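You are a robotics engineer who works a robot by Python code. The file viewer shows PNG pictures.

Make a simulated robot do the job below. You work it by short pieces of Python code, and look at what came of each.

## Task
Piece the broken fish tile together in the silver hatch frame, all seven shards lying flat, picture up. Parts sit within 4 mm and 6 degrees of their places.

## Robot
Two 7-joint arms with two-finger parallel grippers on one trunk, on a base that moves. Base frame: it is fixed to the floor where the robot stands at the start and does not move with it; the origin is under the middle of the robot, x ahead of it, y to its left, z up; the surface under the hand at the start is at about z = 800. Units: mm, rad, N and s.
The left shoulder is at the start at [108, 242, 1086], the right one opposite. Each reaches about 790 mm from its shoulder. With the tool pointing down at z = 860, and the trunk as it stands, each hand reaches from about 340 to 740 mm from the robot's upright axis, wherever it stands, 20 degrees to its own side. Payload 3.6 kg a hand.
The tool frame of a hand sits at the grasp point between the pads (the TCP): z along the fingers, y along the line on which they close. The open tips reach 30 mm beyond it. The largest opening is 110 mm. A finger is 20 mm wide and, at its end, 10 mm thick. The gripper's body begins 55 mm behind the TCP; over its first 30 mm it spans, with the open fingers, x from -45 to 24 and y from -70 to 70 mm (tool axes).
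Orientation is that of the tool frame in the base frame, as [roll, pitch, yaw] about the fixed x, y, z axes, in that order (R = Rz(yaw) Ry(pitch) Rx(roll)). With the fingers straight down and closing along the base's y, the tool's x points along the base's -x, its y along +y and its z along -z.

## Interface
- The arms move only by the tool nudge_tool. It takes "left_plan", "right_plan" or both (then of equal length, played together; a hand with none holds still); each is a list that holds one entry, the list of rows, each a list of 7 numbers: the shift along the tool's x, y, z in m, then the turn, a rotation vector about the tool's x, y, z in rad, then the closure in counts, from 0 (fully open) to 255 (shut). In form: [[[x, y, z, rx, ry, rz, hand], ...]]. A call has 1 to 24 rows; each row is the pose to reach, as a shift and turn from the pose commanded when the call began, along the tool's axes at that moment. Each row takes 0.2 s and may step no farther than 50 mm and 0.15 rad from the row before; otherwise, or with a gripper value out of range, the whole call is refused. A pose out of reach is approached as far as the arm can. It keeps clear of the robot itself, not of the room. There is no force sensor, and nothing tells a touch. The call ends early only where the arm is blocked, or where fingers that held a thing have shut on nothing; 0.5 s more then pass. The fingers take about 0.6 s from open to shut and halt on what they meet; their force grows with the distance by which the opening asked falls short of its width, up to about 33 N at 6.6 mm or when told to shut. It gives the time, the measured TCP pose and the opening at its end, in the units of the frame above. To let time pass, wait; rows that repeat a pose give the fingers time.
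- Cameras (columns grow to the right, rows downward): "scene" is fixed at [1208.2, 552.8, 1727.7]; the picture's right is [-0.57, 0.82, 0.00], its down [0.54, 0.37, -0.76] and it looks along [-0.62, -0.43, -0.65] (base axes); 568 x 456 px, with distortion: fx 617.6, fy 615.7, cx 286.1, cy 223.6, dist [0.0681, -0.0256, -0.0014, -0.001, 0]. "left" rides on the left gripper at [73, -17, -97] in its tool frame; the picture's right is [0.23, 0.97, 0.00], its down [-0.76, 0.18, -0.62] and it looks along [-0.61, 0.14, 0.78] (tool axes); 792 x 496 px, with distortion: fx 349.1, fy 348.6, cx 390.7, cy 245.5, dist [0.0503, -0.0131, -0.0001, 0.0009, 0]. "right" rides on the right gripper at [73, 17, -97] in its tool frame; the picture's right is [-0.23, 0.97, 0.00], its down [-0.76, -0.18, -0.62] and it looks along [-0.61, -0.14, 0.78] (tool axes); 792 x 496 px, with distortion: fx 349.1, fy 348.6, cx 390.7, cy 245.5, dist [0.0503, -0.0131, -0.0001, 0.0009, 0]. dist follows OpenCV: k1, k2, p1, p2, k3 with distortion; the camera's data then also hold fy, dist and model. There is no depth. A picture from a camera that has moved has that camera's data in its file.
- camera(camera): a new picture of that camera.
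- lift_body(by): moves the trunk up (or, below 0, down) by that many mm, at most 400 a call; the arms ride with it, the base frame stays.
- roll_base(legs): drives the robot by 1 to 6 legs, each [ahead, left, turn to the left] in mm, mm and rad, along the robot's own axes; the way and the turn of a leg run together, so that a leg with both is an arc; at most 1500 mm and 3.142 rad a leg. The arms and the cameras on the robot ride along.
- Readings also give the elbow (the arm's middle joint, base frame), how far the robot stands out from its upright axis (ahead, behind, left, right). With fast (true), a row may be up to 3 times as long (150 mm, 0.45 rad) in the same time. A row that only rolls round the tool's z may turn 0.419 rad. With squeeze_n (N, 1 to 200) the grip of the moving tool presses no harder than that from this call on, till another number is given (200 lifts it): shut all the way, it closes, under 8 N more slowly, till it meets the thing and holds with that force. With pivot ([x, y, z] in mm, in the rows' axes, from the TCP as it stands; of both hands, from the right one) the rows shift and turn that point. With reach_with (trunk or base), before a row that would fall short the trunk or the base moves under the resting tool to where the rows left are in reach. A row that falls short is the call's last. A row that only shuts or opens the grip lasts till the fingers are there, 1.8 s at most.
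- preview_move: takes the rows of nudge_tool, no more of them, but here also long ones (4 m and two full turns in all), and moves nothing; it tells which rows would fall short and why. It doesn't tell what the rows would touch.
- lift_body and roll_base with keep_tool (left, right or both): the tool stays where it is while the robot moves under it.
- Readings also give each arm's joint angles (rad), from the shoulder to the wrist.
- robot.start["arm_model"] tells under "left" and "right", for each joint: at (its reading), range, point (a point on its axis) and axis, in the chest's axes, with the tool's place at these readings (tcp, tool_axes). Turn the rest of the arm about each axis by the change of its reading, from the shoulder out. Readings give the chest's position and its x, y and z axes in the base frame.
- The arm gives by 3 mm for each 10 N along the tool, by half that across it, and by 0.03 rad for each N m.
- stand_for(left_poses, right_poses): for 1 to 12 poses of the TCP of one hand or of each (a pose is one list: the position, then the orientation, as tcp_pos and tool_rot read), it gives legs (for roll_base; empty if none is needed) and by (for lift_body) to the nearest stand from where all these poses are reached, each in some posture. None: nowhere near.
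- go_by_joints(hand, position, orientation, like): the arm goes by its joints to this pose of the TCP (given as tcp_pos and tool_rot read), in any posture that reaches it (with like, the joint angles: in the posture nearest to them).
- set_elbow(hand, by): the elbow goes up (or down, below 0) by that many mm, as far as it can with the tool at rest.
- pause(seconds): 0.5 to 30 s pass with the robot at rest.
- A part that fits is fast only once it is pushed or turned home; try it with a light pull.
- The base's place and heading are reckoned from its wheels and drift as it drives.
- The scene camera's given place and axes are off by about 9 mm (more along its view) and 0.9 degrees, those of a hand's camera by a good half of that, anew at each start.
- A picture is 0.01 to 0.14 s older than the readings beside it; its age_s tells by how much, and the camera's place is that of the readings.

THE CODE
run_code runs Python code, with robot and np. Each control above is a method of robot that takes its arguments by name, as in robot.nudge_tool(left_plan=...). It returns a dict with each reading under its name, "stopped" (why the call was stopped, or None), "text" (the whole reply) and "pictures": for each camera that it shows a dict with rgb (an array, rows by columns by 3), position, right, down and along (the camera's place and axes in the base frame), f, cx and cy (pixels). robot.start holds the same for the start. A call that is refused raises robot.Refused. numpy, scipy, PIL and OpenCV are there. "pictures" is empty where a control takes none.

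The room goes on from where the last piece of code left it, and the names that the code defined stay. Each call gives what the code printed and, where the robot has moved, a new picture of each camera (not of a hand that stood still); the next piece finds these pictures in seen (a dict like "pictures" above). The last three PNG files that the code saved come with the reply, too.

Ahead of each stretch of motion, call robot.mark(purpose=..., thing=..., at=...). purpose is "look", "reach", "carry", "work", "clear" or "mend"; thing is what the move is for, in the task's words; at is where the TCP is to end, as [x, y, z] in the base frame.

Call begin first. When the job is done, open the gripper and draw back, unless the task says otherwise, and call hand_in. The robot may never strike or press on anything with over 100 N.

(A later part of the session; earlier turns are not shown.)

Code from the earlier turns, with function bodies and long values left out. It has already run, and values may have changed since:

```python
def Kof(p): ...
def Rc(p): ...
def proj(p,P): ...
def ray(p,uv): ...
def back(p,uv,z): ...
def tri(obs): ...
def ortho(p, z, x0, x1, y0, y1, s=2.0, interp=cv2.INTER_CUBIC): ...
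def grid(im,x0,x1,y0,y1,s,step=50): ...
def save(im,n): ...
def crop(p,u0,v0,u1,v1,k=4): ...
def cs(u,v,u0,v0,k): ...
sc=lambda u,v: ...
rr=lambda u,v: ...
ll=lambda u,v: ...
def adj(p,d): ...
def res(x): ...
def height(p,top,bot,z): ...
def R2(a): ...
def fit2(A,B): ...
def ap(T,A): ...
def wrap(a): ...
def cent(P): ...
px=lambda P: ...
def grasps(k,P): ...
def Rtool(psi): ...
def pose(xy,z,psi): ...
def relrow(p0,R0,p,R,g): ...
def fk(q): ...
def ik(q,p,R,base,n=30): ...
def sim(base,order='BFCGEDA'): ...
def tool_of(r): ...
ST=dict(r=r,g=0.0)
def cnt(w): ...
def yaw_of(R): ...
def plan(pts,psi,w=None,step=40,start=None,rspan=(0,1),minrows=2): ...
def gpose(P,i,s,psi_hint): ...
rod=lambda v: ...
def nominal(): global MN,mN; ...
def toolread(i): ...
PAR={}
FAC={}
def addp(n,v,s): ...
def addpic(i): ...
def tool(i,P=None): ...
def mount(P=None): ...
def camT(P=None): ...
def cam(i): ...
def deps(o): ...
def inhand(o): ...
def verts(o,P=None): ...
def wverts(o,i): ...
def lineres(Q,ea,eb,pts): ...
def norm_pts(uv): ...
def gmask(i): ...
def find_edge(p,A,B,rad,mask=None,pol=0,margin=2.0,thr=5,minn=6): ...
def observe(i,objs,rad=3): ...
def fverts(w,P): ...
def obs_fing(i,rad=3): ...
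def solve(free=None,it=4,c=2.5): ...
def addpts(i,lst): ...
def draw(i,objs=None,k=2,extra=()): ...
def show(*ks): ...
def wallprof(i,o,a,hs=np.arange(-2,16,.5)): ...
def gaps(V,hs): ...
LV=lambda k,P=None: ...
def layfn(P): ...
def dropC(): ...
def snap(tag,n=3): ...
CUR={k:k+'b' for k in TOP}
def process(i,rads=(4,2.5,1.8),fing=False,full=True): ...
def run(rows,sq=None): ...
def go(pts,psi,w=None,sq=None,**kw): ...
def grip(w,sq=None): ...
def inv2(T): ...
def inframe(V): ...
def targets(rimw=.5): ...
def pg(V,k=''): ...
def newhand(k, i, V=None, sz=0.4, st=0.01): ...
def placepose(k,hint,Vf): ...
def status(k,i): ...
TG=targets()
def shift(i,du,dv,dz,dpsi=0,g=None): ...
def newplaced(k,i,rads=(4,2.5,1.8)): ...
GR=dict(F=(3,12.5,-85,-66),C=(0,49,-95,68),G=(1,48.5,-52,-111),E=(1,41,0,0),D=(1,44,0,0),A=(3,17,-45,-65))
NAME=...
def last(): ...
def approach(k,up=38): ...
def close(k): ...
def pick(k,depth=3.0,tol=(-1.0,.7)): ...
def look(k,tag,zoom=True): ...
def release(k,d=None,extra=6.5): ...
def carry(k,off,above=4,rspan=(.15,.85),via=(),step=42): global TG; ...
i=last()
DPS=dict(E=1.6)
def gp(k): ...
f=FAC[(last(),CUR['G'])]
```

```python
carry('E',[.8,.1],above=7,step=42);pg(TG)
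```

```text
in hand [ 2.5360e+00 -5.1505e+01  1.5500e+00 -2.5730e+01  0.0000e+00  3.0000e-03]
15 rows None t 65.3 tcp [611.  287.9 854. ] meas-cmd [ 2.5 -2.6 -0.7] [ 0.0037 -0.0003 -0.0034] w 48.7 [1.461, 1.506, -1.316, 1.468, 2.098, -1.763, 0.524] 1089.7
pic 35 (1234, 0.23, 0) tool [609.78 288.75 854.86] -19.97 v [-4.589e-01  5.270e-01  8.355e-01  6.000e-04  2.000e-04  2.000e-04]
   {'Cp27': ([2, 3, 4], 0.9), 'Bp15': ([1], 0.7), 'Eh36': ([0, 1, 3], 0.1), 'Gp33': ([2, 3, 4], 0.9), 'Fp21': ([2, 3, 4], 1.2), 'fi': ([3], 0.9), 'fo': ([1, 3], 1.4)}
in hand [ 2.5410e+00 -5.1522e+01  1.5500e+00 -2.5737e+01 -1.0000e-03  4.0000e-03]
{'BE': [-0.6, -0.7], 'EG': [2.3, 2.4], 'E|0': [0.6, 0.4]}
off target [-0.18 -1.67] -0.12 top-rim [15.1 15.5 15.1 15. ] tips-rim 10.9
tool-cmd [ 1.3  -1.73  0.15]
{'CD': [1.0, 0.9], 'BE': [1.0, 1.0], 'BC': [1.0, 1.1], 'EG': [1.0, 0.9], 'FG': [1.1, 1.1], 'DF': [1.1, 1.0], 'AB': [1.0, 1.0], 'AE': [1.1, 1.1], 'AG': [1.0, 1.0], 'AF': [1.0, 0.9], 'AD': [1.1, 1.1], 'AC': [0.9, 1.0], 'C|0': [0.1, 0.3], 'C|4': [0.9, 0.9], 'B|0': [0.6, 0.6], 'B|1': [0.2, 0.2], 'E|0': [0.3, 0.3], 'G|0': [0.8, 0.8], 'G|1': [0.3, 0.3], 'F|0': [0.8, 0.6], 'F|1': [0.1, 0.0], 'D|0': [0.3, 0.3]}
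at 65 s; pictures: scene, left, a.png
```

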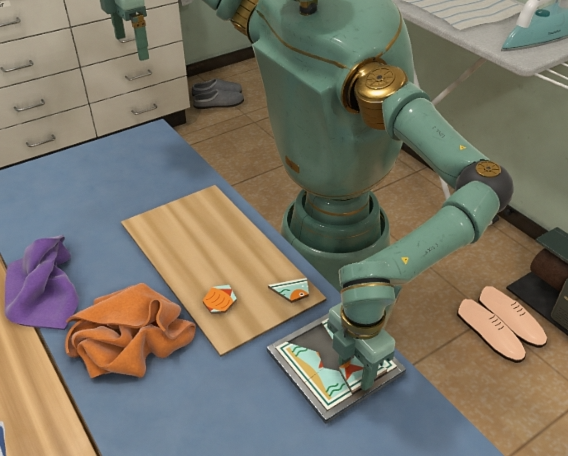

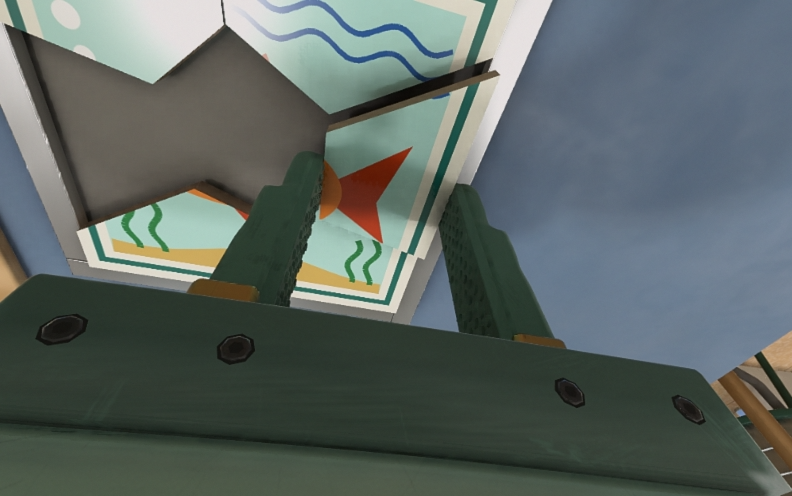

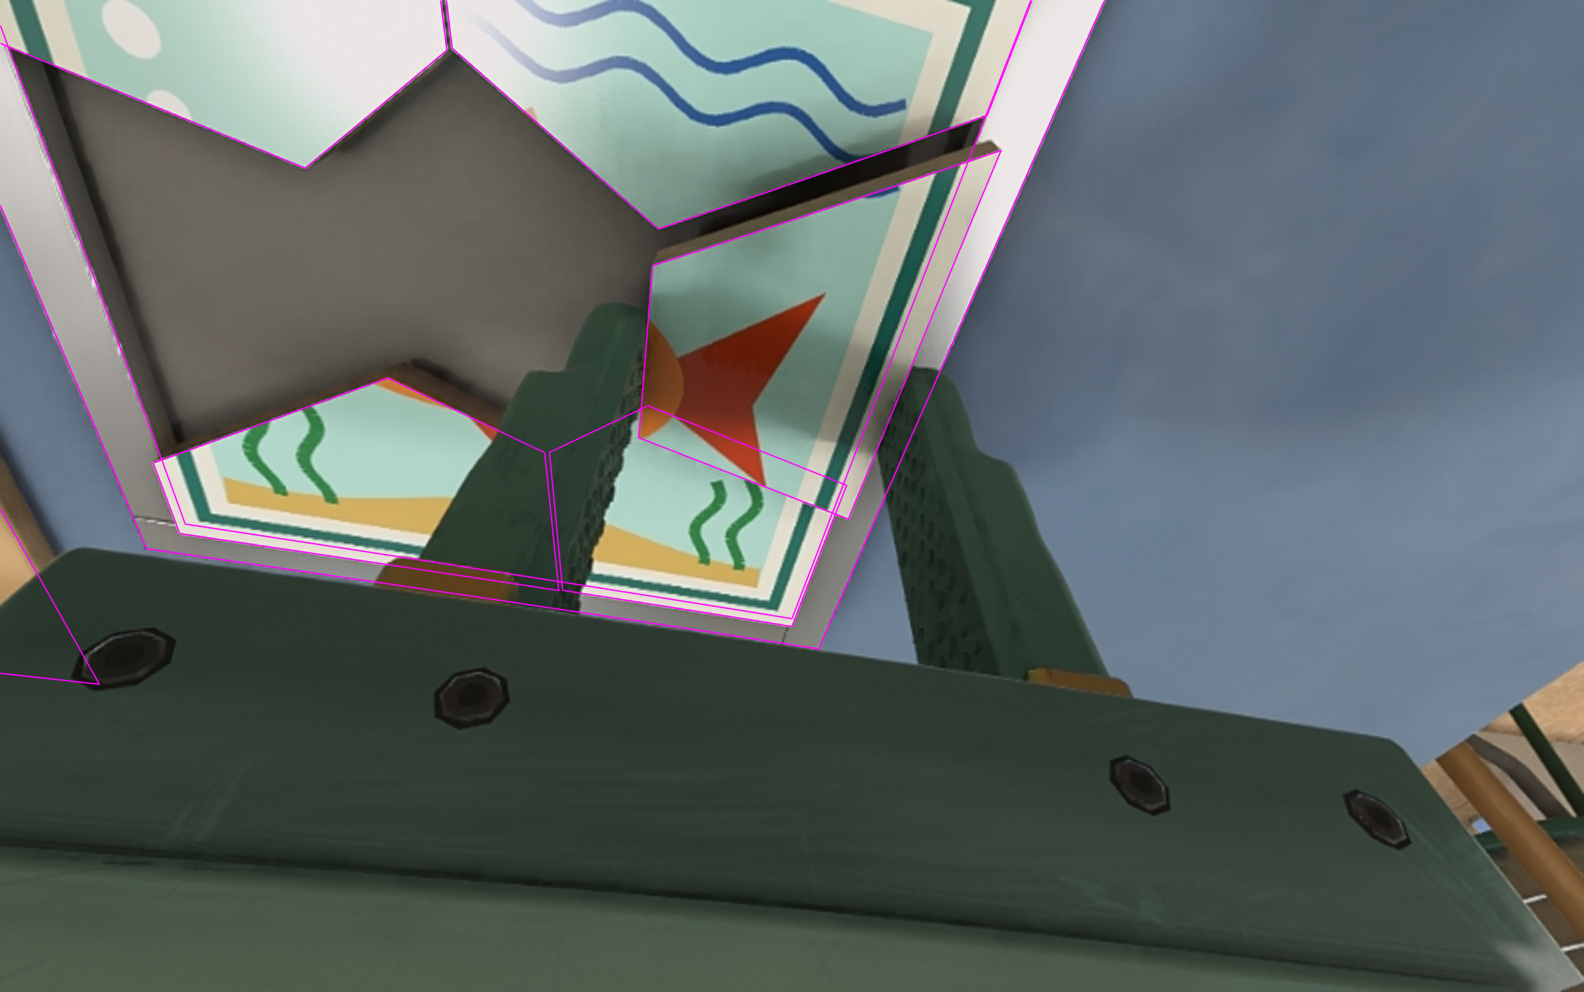

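```python
i=last();ST['cmd']=tool(i)
run([shift(i,1.0,1.6,-1.3,.1),shift(i,1.0,1.6,-3.2,.1),shift(i,1.0,1.6,-5.4,.1)])
look('E','half')
```

```text
3 rows None t 66.3 tcp [608.2 290.6 850.4] meas-cmd [-0.4  0.3  0.9] [-0.0025 -0.0012 -0.0028] w 48.7 [1.449, 1.513, -1.321, 1.47, 2.091, -1.738, 0.51] 1089.7
pic 36 (1262, 0.23, 0) tool [607.75 291.23 850.39] -19.94 v [ 3.130e-01  4.436e-01  8.500e-03  6.000e-04 -3.000e-04  7.000e-04]
   {'Cp27': ([2, 3], 0.7), 'Bp15': ([1], 0.4), 'Eh37': ([0, 1, 3], 0.1), 'Gp33': ([2, 3], 1.0), 'Fp21': ([2, 3, 4], 0.6), 'fi': ([3], 0.8), 'fo': ([1, 3], 1.7)}
in hand [ 2.5930e+00 -5.1518e+01  1.5500e+00 -2.5762e+01  1.0000e-03  4.0000e-03]
{'BE': [2.4, 2.3], 'EG': [0.9, 0.9], 'E|0': [-1.1, -1.2]}
off target [1.43 1.06] -0.06 top-rim [10.7 11.  10.6 10.4] tips-rim 6.42
tool-cmd [-0.89  0.98  0.93]
at 66 s; pictures: scene, left, a.png
```

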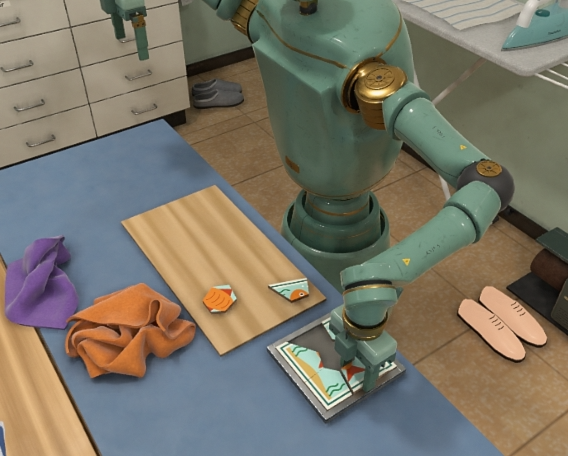

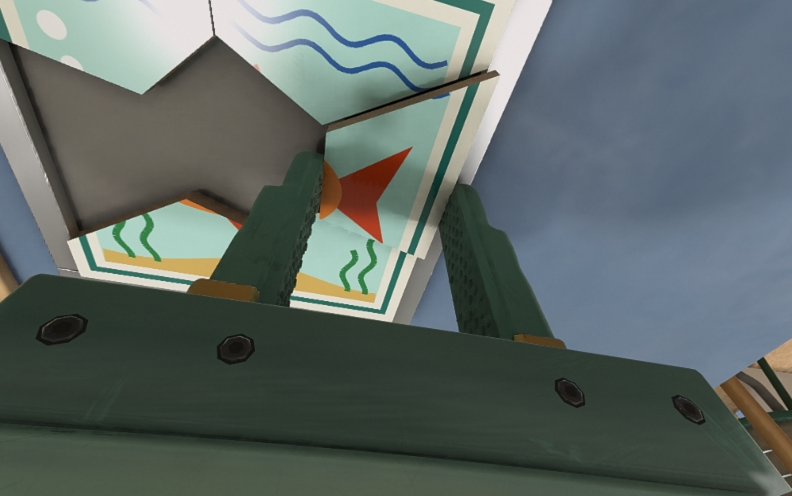

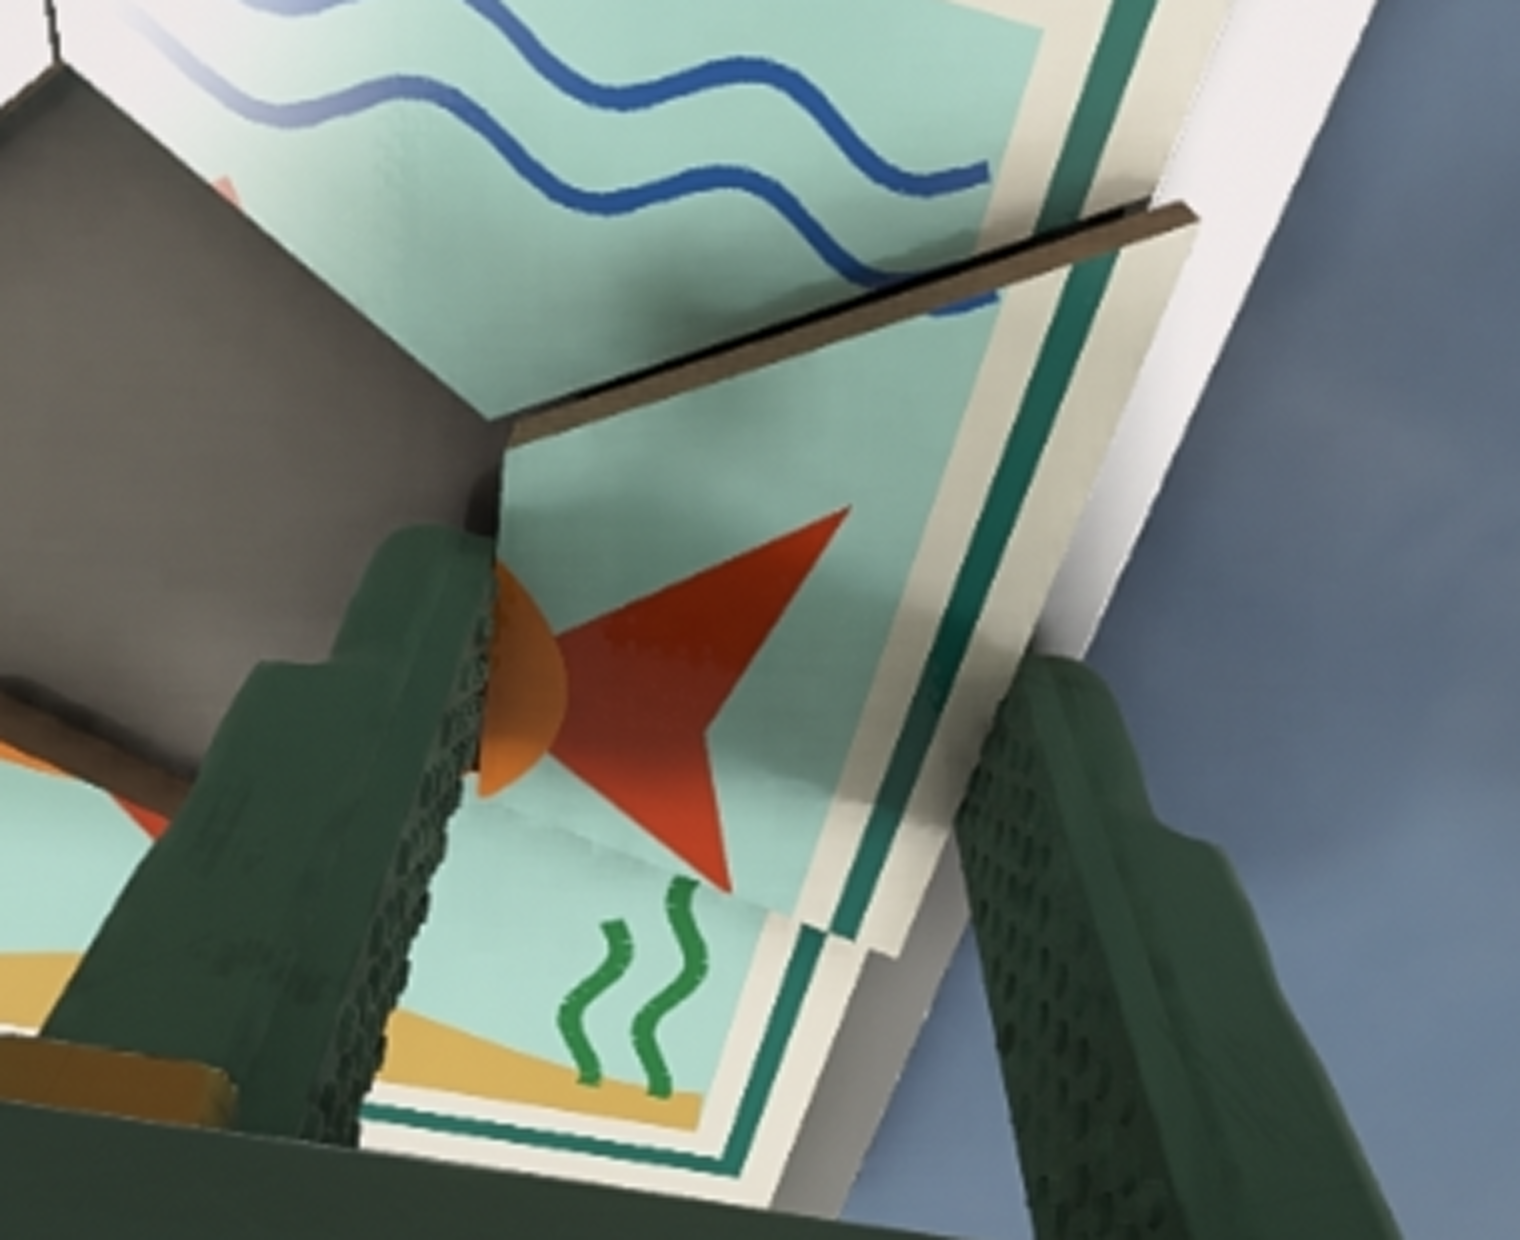

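```python
i=last();ST['cmd']=tool(i)
run([shift(i,-1.7,-.8,-1.6)])
look('E','half2')
```

```text
1 rows None t 66.7 tcp [608.2 289.6 849.2] meas-cmd [0.3 0.2 0.4] [ 0.0011  0.0015 -0.0026] w 48.7 [1.447, 1.51, -1.323, 1.471, 2.087, -1.737, 0.511] 1089.7
pic 37 (1290, 0.23, 0) tool [608.01 289.78 849.09] -19.96 v [-1.017e-01 -6.050e-02 -3.508e-01  2.000e-04 -3.000e-04  9.000e-04]
   {'Cp27': ([2, 3], 0.5), 'Bp15': ([1], 0.4), 'Eh38': ([0, 1, 3], 0.1), 'Gp33': ([2, 3], 0.6), 'Fp21': ([2, 3, 4], 0.4), 'fi': ([3], 1.1), 'fo': ([1, 3], 1.7)}
in hand [ 2.5820e+00 -5.1519e+01  1.5500e+00 -2.5767e+01  2.0000e-03  4.0000e-03]
{'BE': [1.4, 1.3], 'EG': [0.8, 0.9], 'E|0': [0.2, 0.0]}
off target [0.19 0.34] -0.08 top-rim [9.3 9.8 9.2 9. ] tips-rim 5.11
tool-cmd [0.11 0.43 0.31]
at 67 s; pictures: scene, a.png
```

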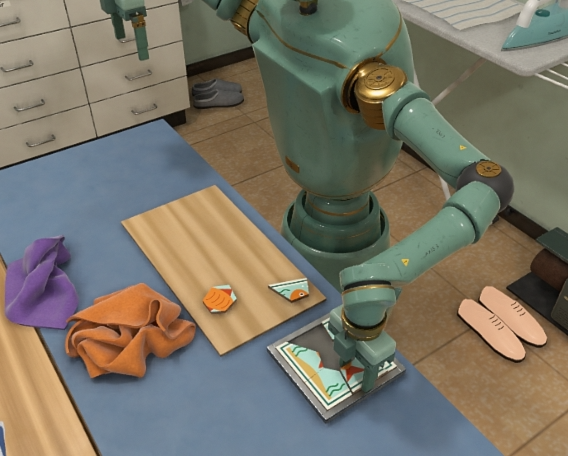

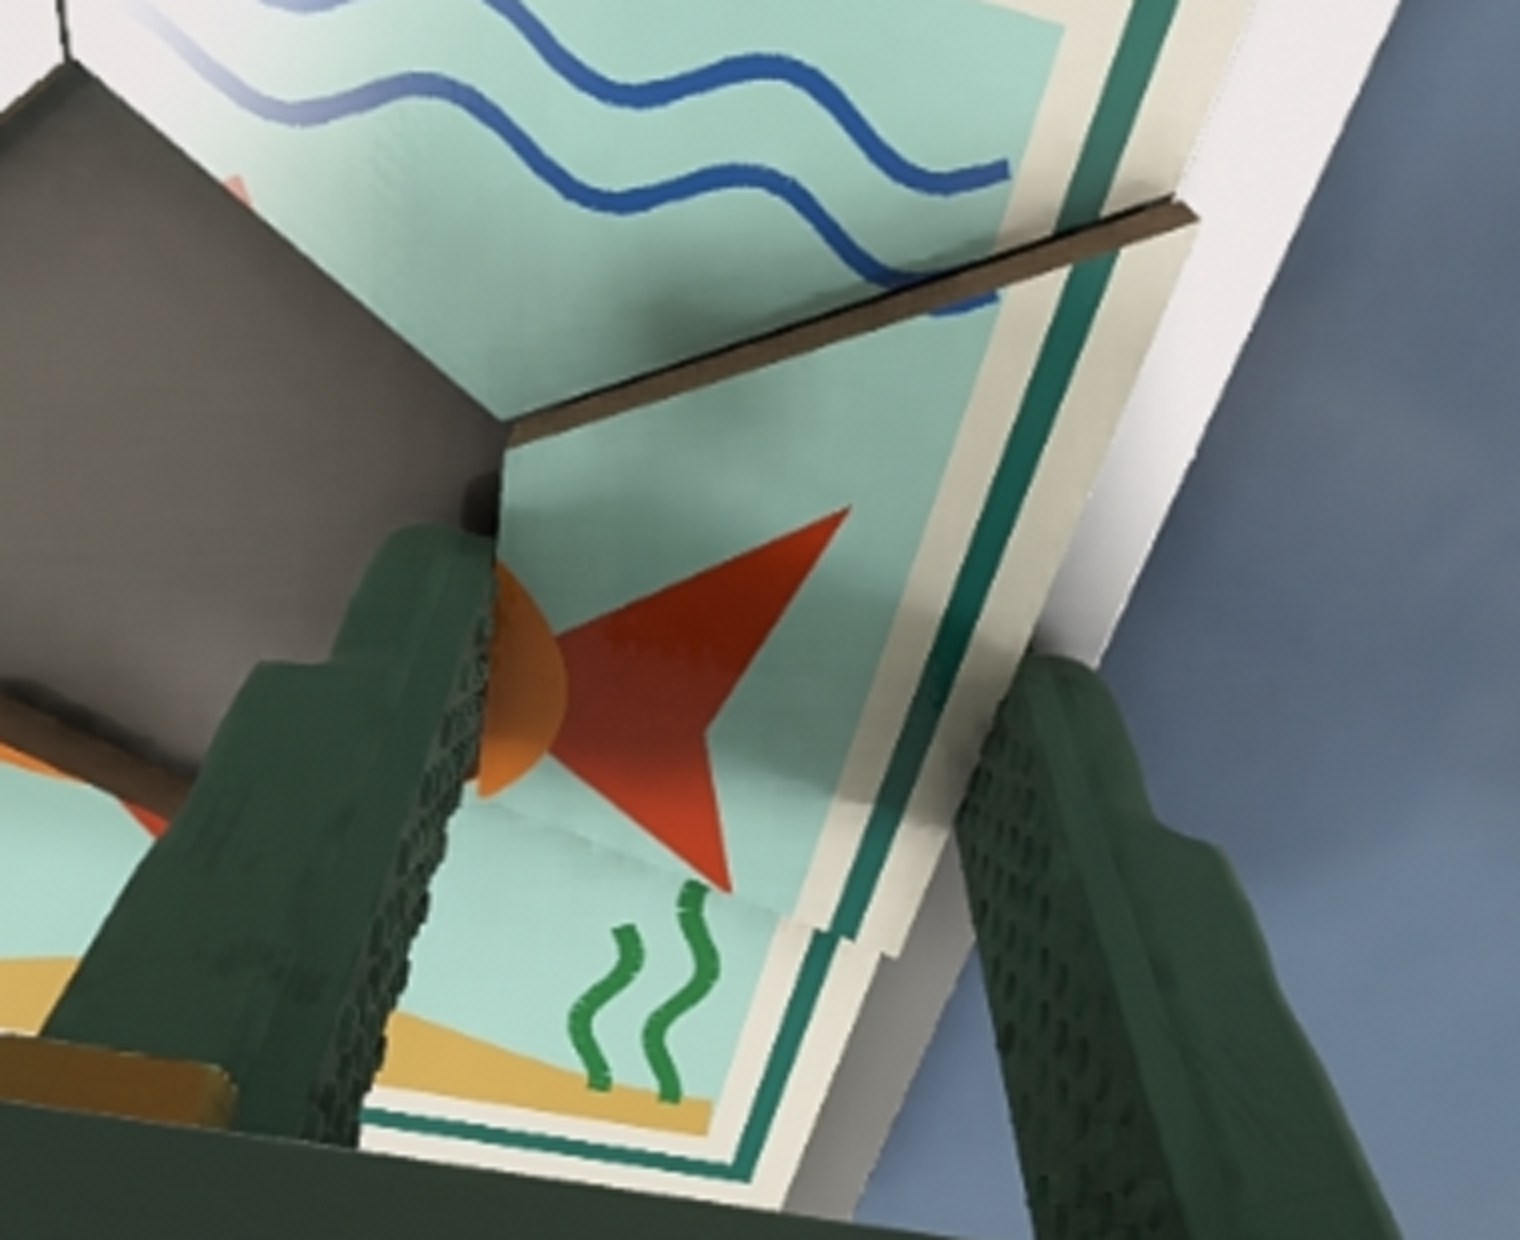

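```python
i=last();ST['cmd']=tool(i)
run([shift(i,-.9,-.4,-.2),shift(i,-.9,-.4,-2.6),shift(i,-.4,-.4,-4.3)])
look('E','in')
```

```text
3 rows None t 67.7 tcp [609.7 288.  844.3] meas-cmd [ 1.5 -1.3 -0.5] [-0.0001  0.0009 -0.0023] w 48.7 [1.438, 1.504, -1.325, 1.464, 2.08, -1.723, 0.506] 1089.7
pic 38 (1316, 0.24, 0) tool [608.78 288.98 845.04] -19.99 v [-1.310e-02  2.107e-01  8.718e-01 -5.000e-04 -2.000e-04  6.000e-04]
   {'Cp27': ([2, 3], 1.1), 'Bp15': ([1], 0.6), 'Eh39': ([0, 1], 0.0), 'Gp33': ([2, 3], 0.7), 'Fp21': ([2, 3, 4], 0.7), 'fi': ([3], 1.1), 'fo': ([1, 3], 1.5)}
in hand [ 2.5640e+00 -5.1520e+01  1.5500e+00 -2.5767e+01  1.0000e-03  5.0000e-03]
{'BE': [0.3, 0.2], 'EG': [1.4, 1.5], 'E|0': [0.7, 0.5]}
off target [-0.27 -0.66] -0.11 top-rim [5.3 5.7 5.2 5. ] tips-rim 1.09
tool-cmd [ 0.55 -0.29  0.25]
at 68 s; pictures: scene, left, a.png
```

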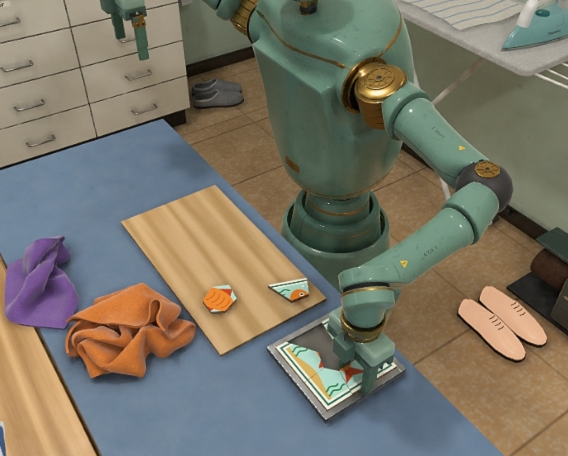

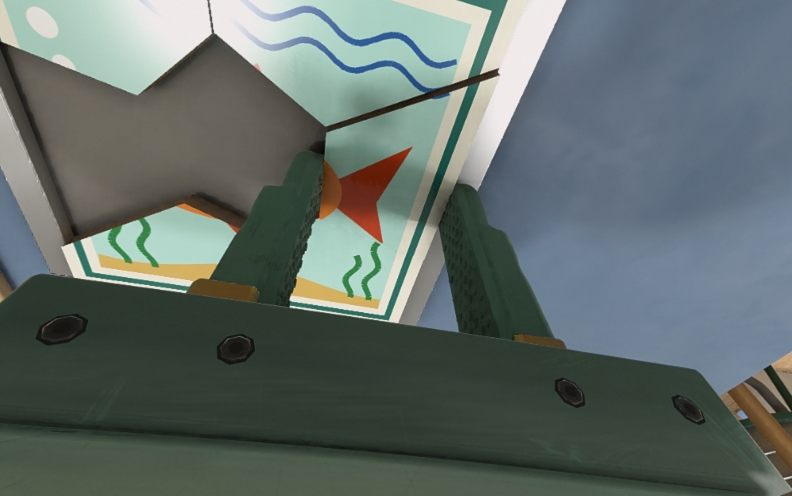

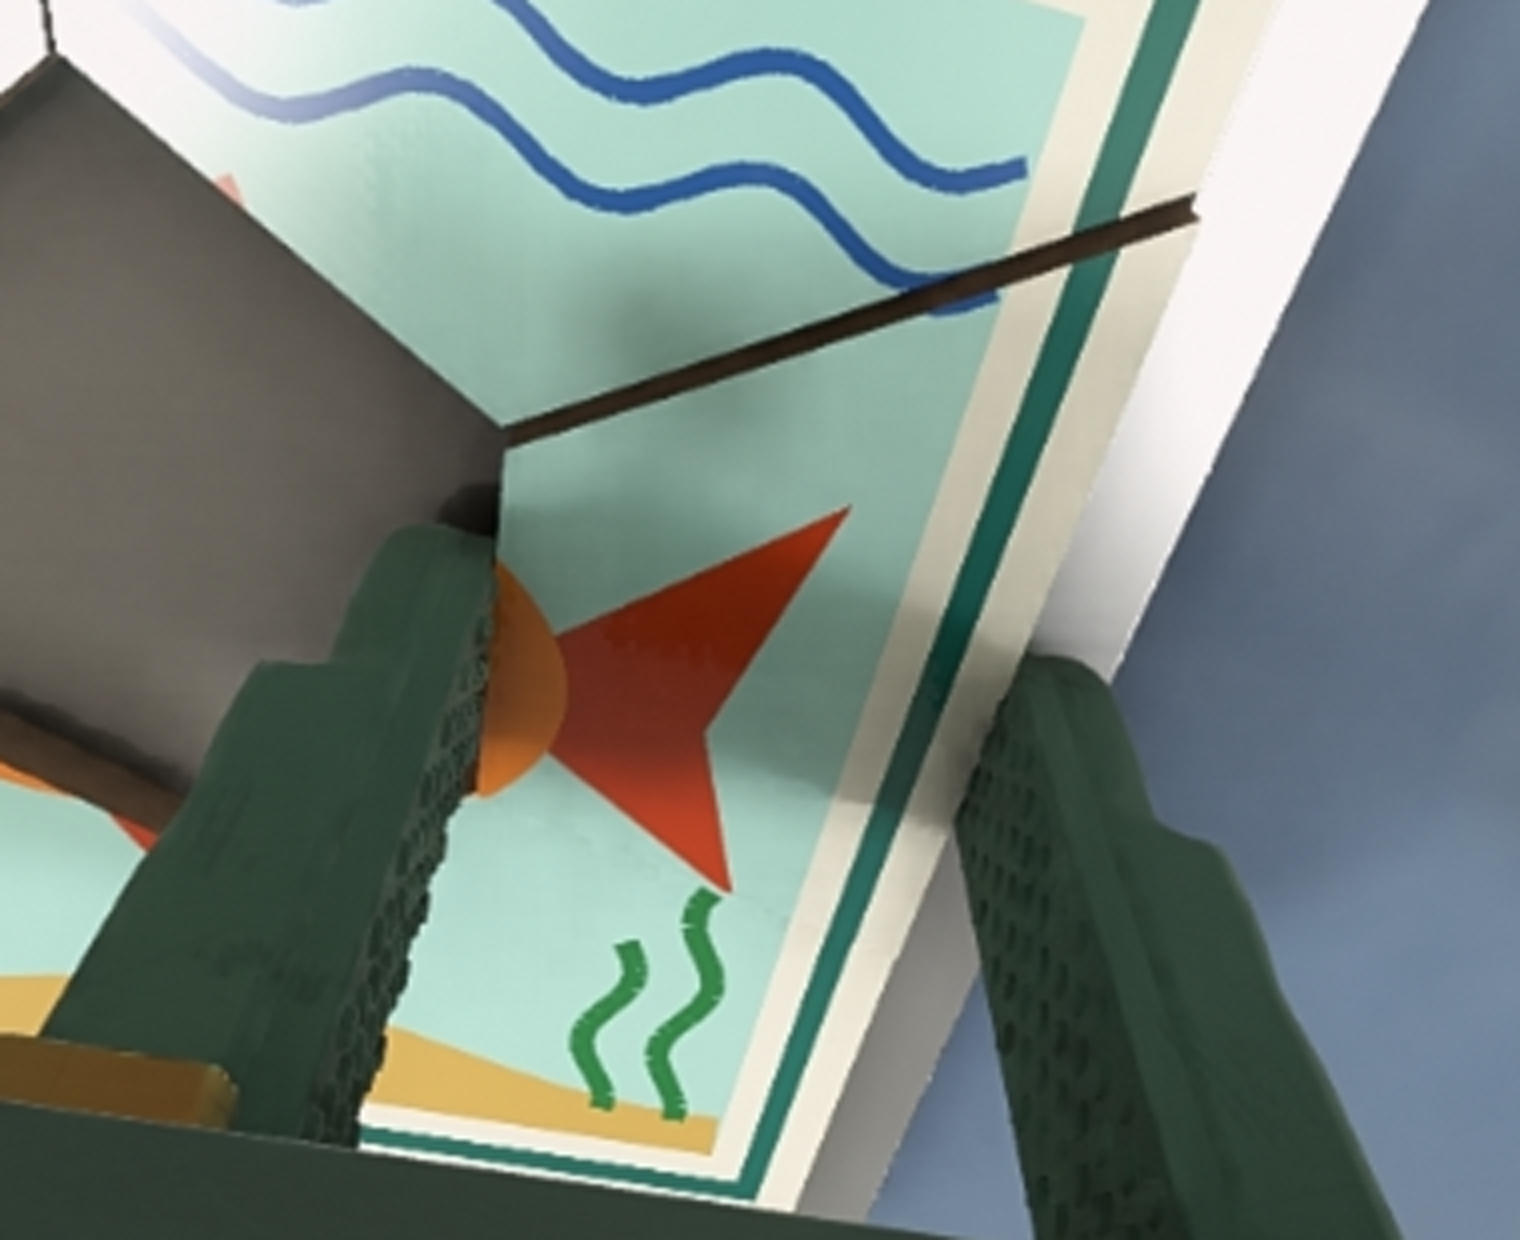

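```python
release('E',(.55,.3,-.2))
```

```text
1 rows None t 68.0 tcp [609.9 288.  844.3] meas-cmd [ 1.2 -1.6 -0.5] [-0.0014 -0.0022  0.0002] w 48.7 [1.44, 1.503, -1.325, 1.464, 2.08, -1.724, 0.508] 1089.7
pic 39 (1342, 0.23, 0) tool [608.97 288.93 845.01] -19.91 v [-1.180e-01  1.805e-01  7.708e-01  8.000e-04  6.000e-04  5.000e-04]
   {'Cp27': ([2, 3], 0.6), 'Bp15': ([1], 0.2), 'Eh40': ([0, 1], 0.0), 'Gp33': ([2, 3], 0.6), 'Fp21': ([2, 3, 4], 0.6), 'fi': ([3], 0.8), 'fo': ([1, 3], 1.7)}
in hand [ 2.5620e+00 -5.1521e+01  1.5500e+00 -2.5767e+01  1.0000e-03  5.0000e-03]
{'BE': [0.1, 0.1], 'EG': [1.7, 1.6], 'E|0': [0.6, 0.5]}
off target [-0.22 -0.86] -0.03 top-rim [5.4 5.7 5.2 5. ] tips-rim 1.08
tool-cmd [ 0.27 -0.67  0.17]
1 rows None t 68.6 tcp [609.9 288.3 844.3] meas-cmd [ 1.2 -1.3 -0.5] [ 0.0021 -0.0013 -0.0008] w 55.4 [1.438, 1.503, -1.325, 1.464, 2.08, -1.723, 0.506] 1089.7
pic 40 (1372, 0.23, 0) tool [608.98 289.24 844.95] -19.93 v [-8.640e-02  1.125e-01  7.344e-01 -2.000e-04  4.000e-04  7.000e-04]
   {'Cp27': ([2, 3], 0.6), 'Bp15': ([1], 0.3), 'Ep41': ([0, 1, 2], 0.2), 'Gp33': ([2, 3, 4], 0.4), 'Fp21': ([2, 3, 4], 0.3), 'fi': ([3], 0.9), 'fo': ([1, 3], 1.4)}
{'BE': [0.1, 0.1], 'EG': [1.7, 1.7], 'E|0': [0.6, 0.4]}
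off target [-0.21 -0.87] -0.07 top-rim [3.4 3.4 3.4 3.4] tips-rim 1.05
tool-cmd [ 0.28 -0.36  0.11]
at 69 s; pictures: scene, left, a.png
```

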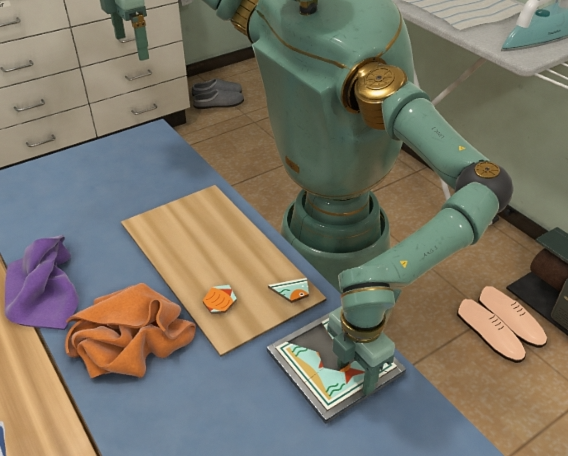

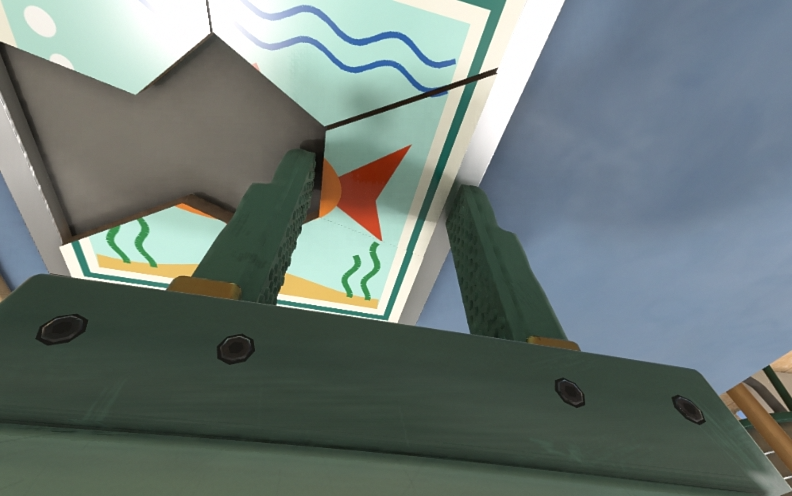

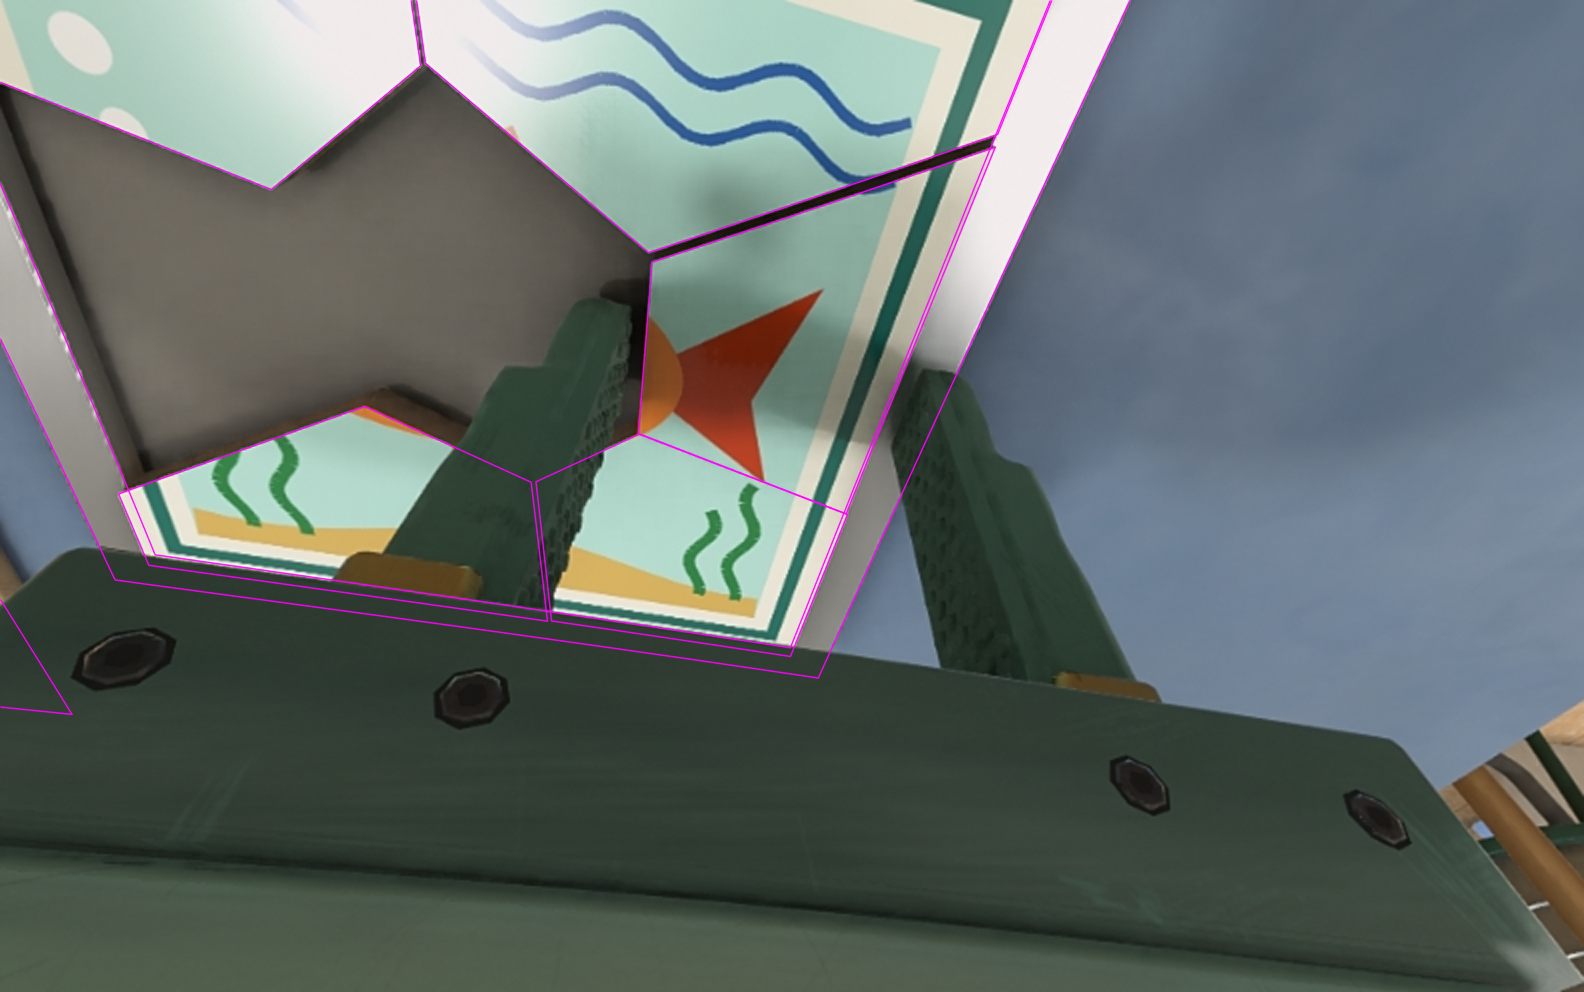

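```python
GR['D']=(0,29.5,-40,-21);DPS['D']=.4
def gp(k):
    c,psi,w=gpose(verts(CUR[k])[:,:2],*GR[k][:3])
    if k=='D': c=c-.65*np.array([-np.sin(np.radians(psi)),np.cos(np.radians(psi))])
    return c,psi+DPS.get(k,0),w
approach('D')
```

```text
10 rows None t 71.1 tcp [499.8  91.4 858.9] meas-cmd [ 0.3 -0.9  2.7] [-0.0054  0.0007  0.0039] w 62.4 [1.557, 1.431, -1.421, 2.185, 2.047, -1.808, 0.991] 1089.7
pic 41 (1422, 0.24, 0) tool [498.41  92.01 857.93] -39.96 v [-1.802e-01  5.509e-01 -8.141e-01  1.000e-04  9.000e-04 -3.000e-04]
   {'Cp27': ([0, 1, 2, 3], 0.6), 'Bp15': ([0, 3, 4], 0.8), 'Fp21': ([0, 1, 2, 3], 0.9), 'Db': ([0, 1, 2, 3], 0.5), 'fi': ([2, 3], 2.5), 'fo': ([0, 3], 0.9), 'board': ([0, 3], 0.6), 'fing': ([0, 1, 3, 4], 1.1)}
to go [ 1.2  0.2 -1.7] -0.2
at 71 s; pictures: scene, left, a.png
```

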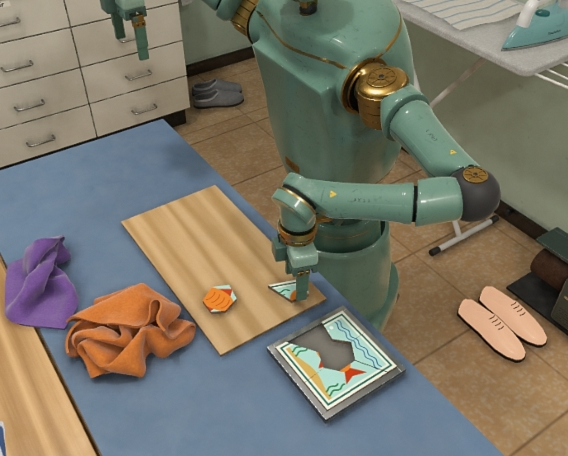

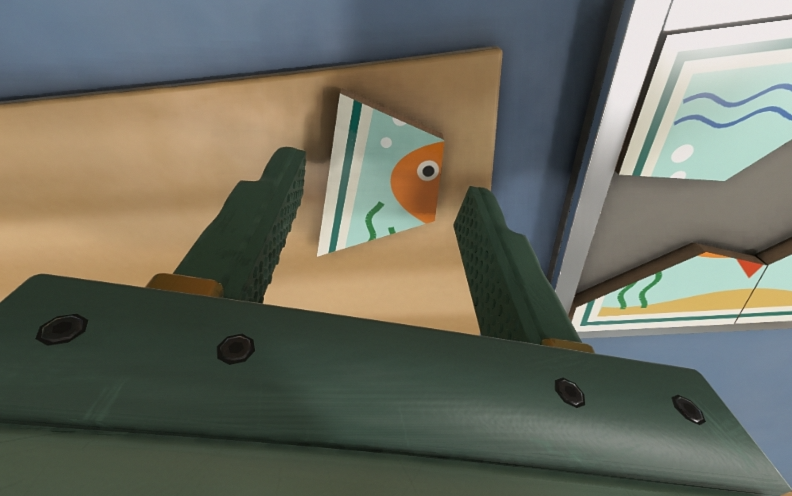

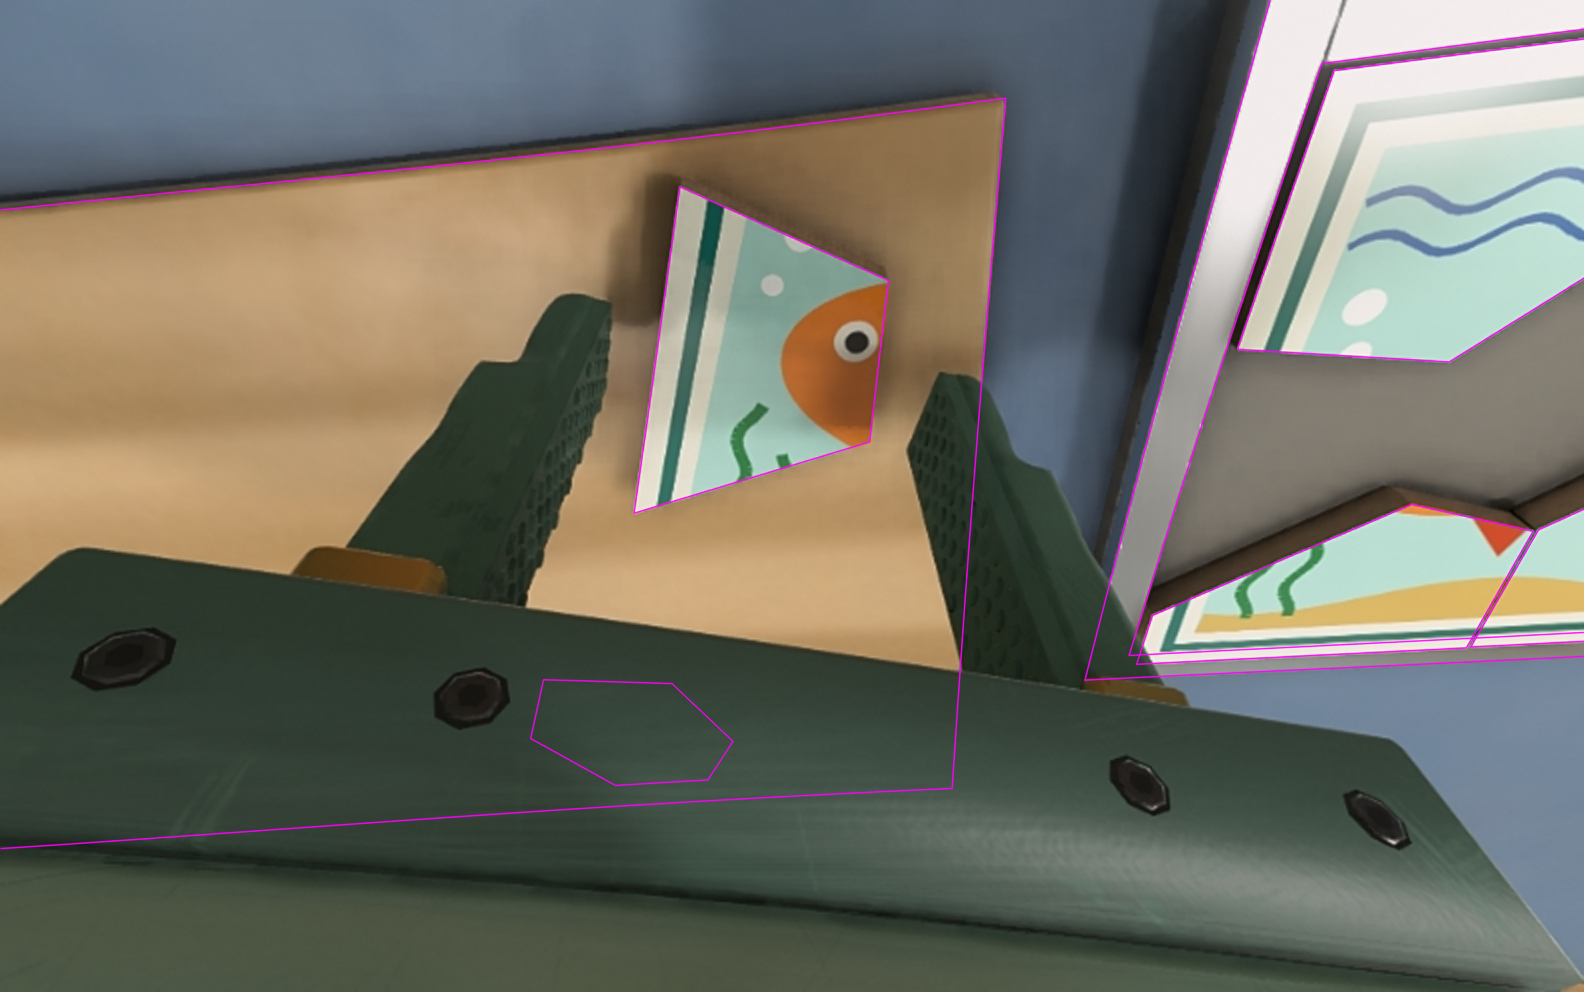

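```python
pick('D',depth=3.3,tol=(-1.3,.5))
```

```text
3 rows None t 72.0 tcp [501.6  92.2 841.6] meas-cmd [ 2.   0.  -1.5] [-0.0008 -0.0019 -0.0062] w 62.4 [1.52, 1.421, -1.435, 2.176, 1.983, -1.761, 0.965] 1089.7
pic 42 None tool [499.65  92.28 841.86] -40.46 v [-5.090e-01  5.267e-01 -1.586e-01  4.000e-04 -2.000e-04  7.000e-04]
   {'Cp27': ([0, 1, 2, 3], 0.7), 'Bp15': ([0, 4], 0.5), 'Fp21': ([0, 1, 2, 3], 1.1), 'Db': ([0, 1, 2, 3], 0.7), 'fi': ([2, 3], 2.7), 'fo': ([0, 3], 1.4), 'board': ([0, 3], 1.0)}
err [ 0.06  0.08 -1.06]
1 rows None t 73.7 tcp [499.9  92.3 842.8] meas-cmd [ 0.3  0.1 -0.3] [ 0.0016  0.0013 -0.0052] w 48.9 [1.52, 1.419, -1.435, 2.176, 1.988, -1.766, 0.969] 1089.7
pic 43 (1502, 0.24, 0) tool [499.31  91.61 841.96] -40.43 v [-3.909e-01 -6.020e-01 -4.214e-01 -0.000e+00 -4.000e-04  6.000e-04]
   {'Cp27': ([0, 1, 2, 3], 0.5), 'Bp15': ([0, 4], 0.5), 'Fp21': ([0, 1, 2, 3], 0.6), 'Db42': ([0, 1, 2, 3], 0.5), 'fi': ([2, 3], 2.4), 'fo': ([0, 3], 0.9), 'board': ([0, 3], 0.6)}
[[30.0, -24.6, 25.8], [-49.8, -25.0, 25.6], [-15.4, 26.1, 25.7], [22.2, 18.0, 25.8]]
at 74 s; pictures: scene, left, a.png
```

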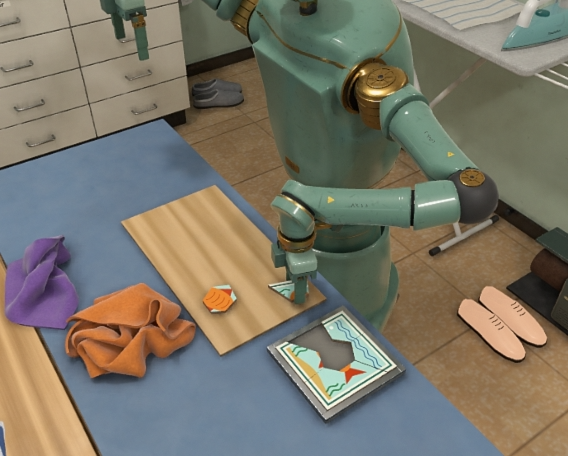

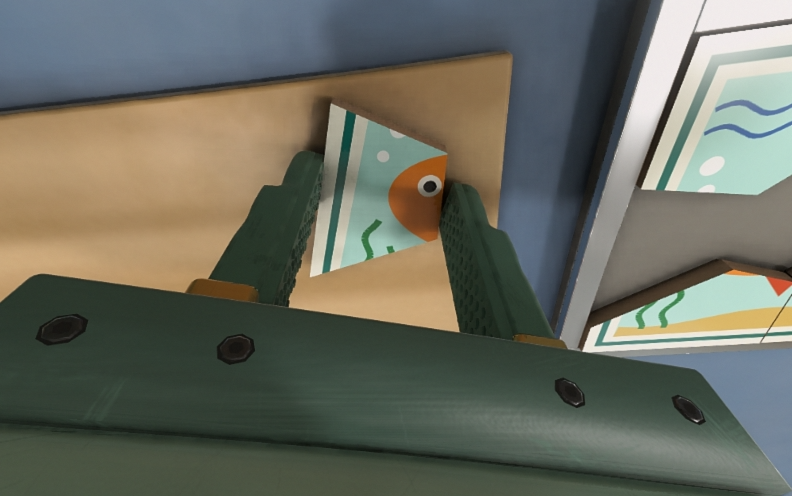

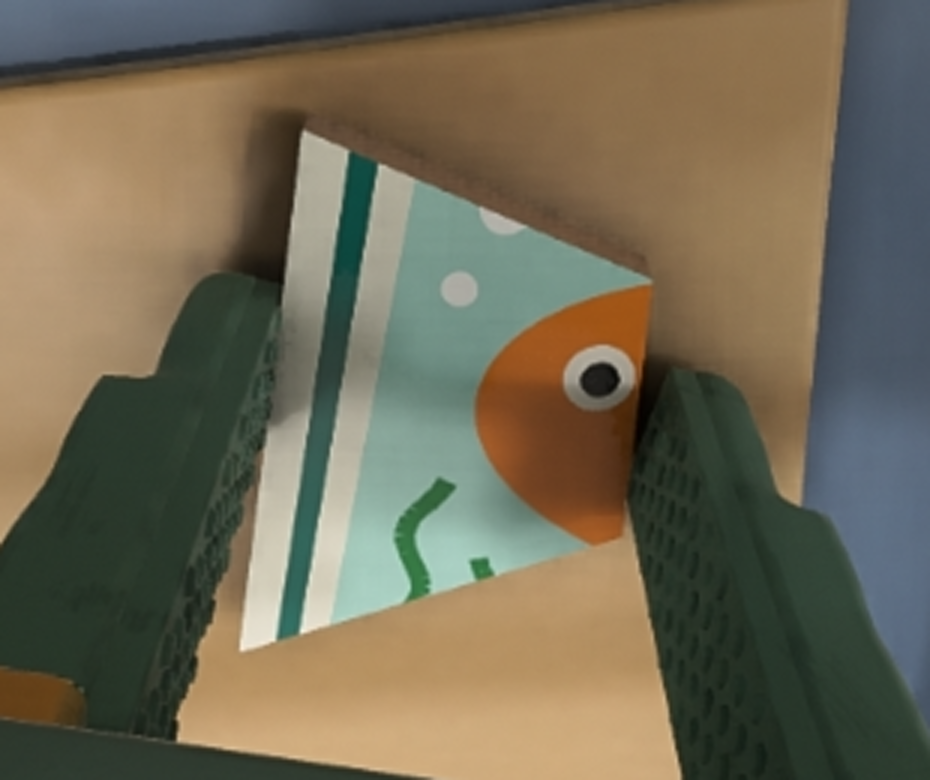

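```python
def carry(k,off,above=4,rspan=(.15,.85),step=42,up=42):
    global TG
    i=last();TG=targets();newhand(k,i);print('in hand',PAR['T'+CUR[k]].round(3));c,psi,dz=placepose(k,GR[k][3],TG[k]+off);t,R=ST['cmd']=tool(i)
    robot.mark(purpose='carry',thing=NAME[k],at=[*map(float,c),float(PAR['zp'][0]+dz)])
    go([t+[0,0,up],np.r_[c,844+up],np.r_[c,PAR['zf'][0]+above+8+dz]],psi,start=(t,R),step=step,rspan=rspan)
    return look(k,'over',False)
carry('D',[-.8,0],above=7,step=30,up=32);pg(TG)
```

```text
in hand [-3.5460e+00  5.1301e+01  1.5660e+00 -2.5720e+01 -1.0000e-03 -2.0000e-03]
9 rows None t 75.8 tcp [580.8 189.2 855.2] meas-cmd [ 2.3 -0.2  0.6] [ 0.0015 -0.0006  0.0017] w 48.9 [1.518, 1.473, -1.368, 1.78, 2.075, -1.785, 0.869] 1089.7
pic 44 (1540, 0.25, 1) tool [580.07 190.24 855.95] -20.7 v [-1.744e-01  4.687e-01  5.447e-01  5.000e-04  3.000e-04 -3.000e-04]
   {'Bp15': ([1], 0.3), 'Ep41': ([1, 2, 3], 2.4), 'Gp33': ([1, 2, 3, 4], 0.5), 'Fp21': ([1, 2, 3, 4], 4.3), 'Dh44': ([0, 1, 2, 3], 0.0), 'fo': ([1, 3], 1.2), 'board': ([3], 2.6)}
in hand [-3.4890e+00  5.1353e+01  1.5650e+00 -2.5694e+01 -7.0000e-03 -0.0000e+00]
{'CD': [-0.4, -0.4], 'DF': [2.2, 2.0], 'D|0': [1.0, 1.0]}
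off target [ 0.68 -1.15] 0.03 top-rim [16.5 16.5 16.3 16.3] tips-rim 12.1
tool-cmd [1.6  0.85 1.33]
{'CD': [1.0, 0.9], 'BE': [0.2, 0.1], 'BC': [1.1, 1.1], 'EG': [1.7, 1.7], 'FG': [0.8, 0.7], 'DF': [1.2, 1.0], 'AB': [1.0, 1.0], 'AE': [0.9, 0.9], 'AG': [0.9, 1.0], 'AF': [0.9, 0.8], 'AD': [1.0, 0.9], 'AC': [0.9, 0.9], 'C|0': [0.1, 0.3], 'C|4': [0.9, 0.9], 'B|0': [0.6, 0.6], 'B|1': [0.2, 0.2], 'E|0': [0.6, 0.5], 'G|0': [0.9, 0.9], 'G|1': [0.3, 0.3], 'F|0': [0.8, 0.6], 'F|1': [0.2, 0.1], 'D|0': [0.3, 0.3]}
at 76 s; pictures: scene, left, a.png
```

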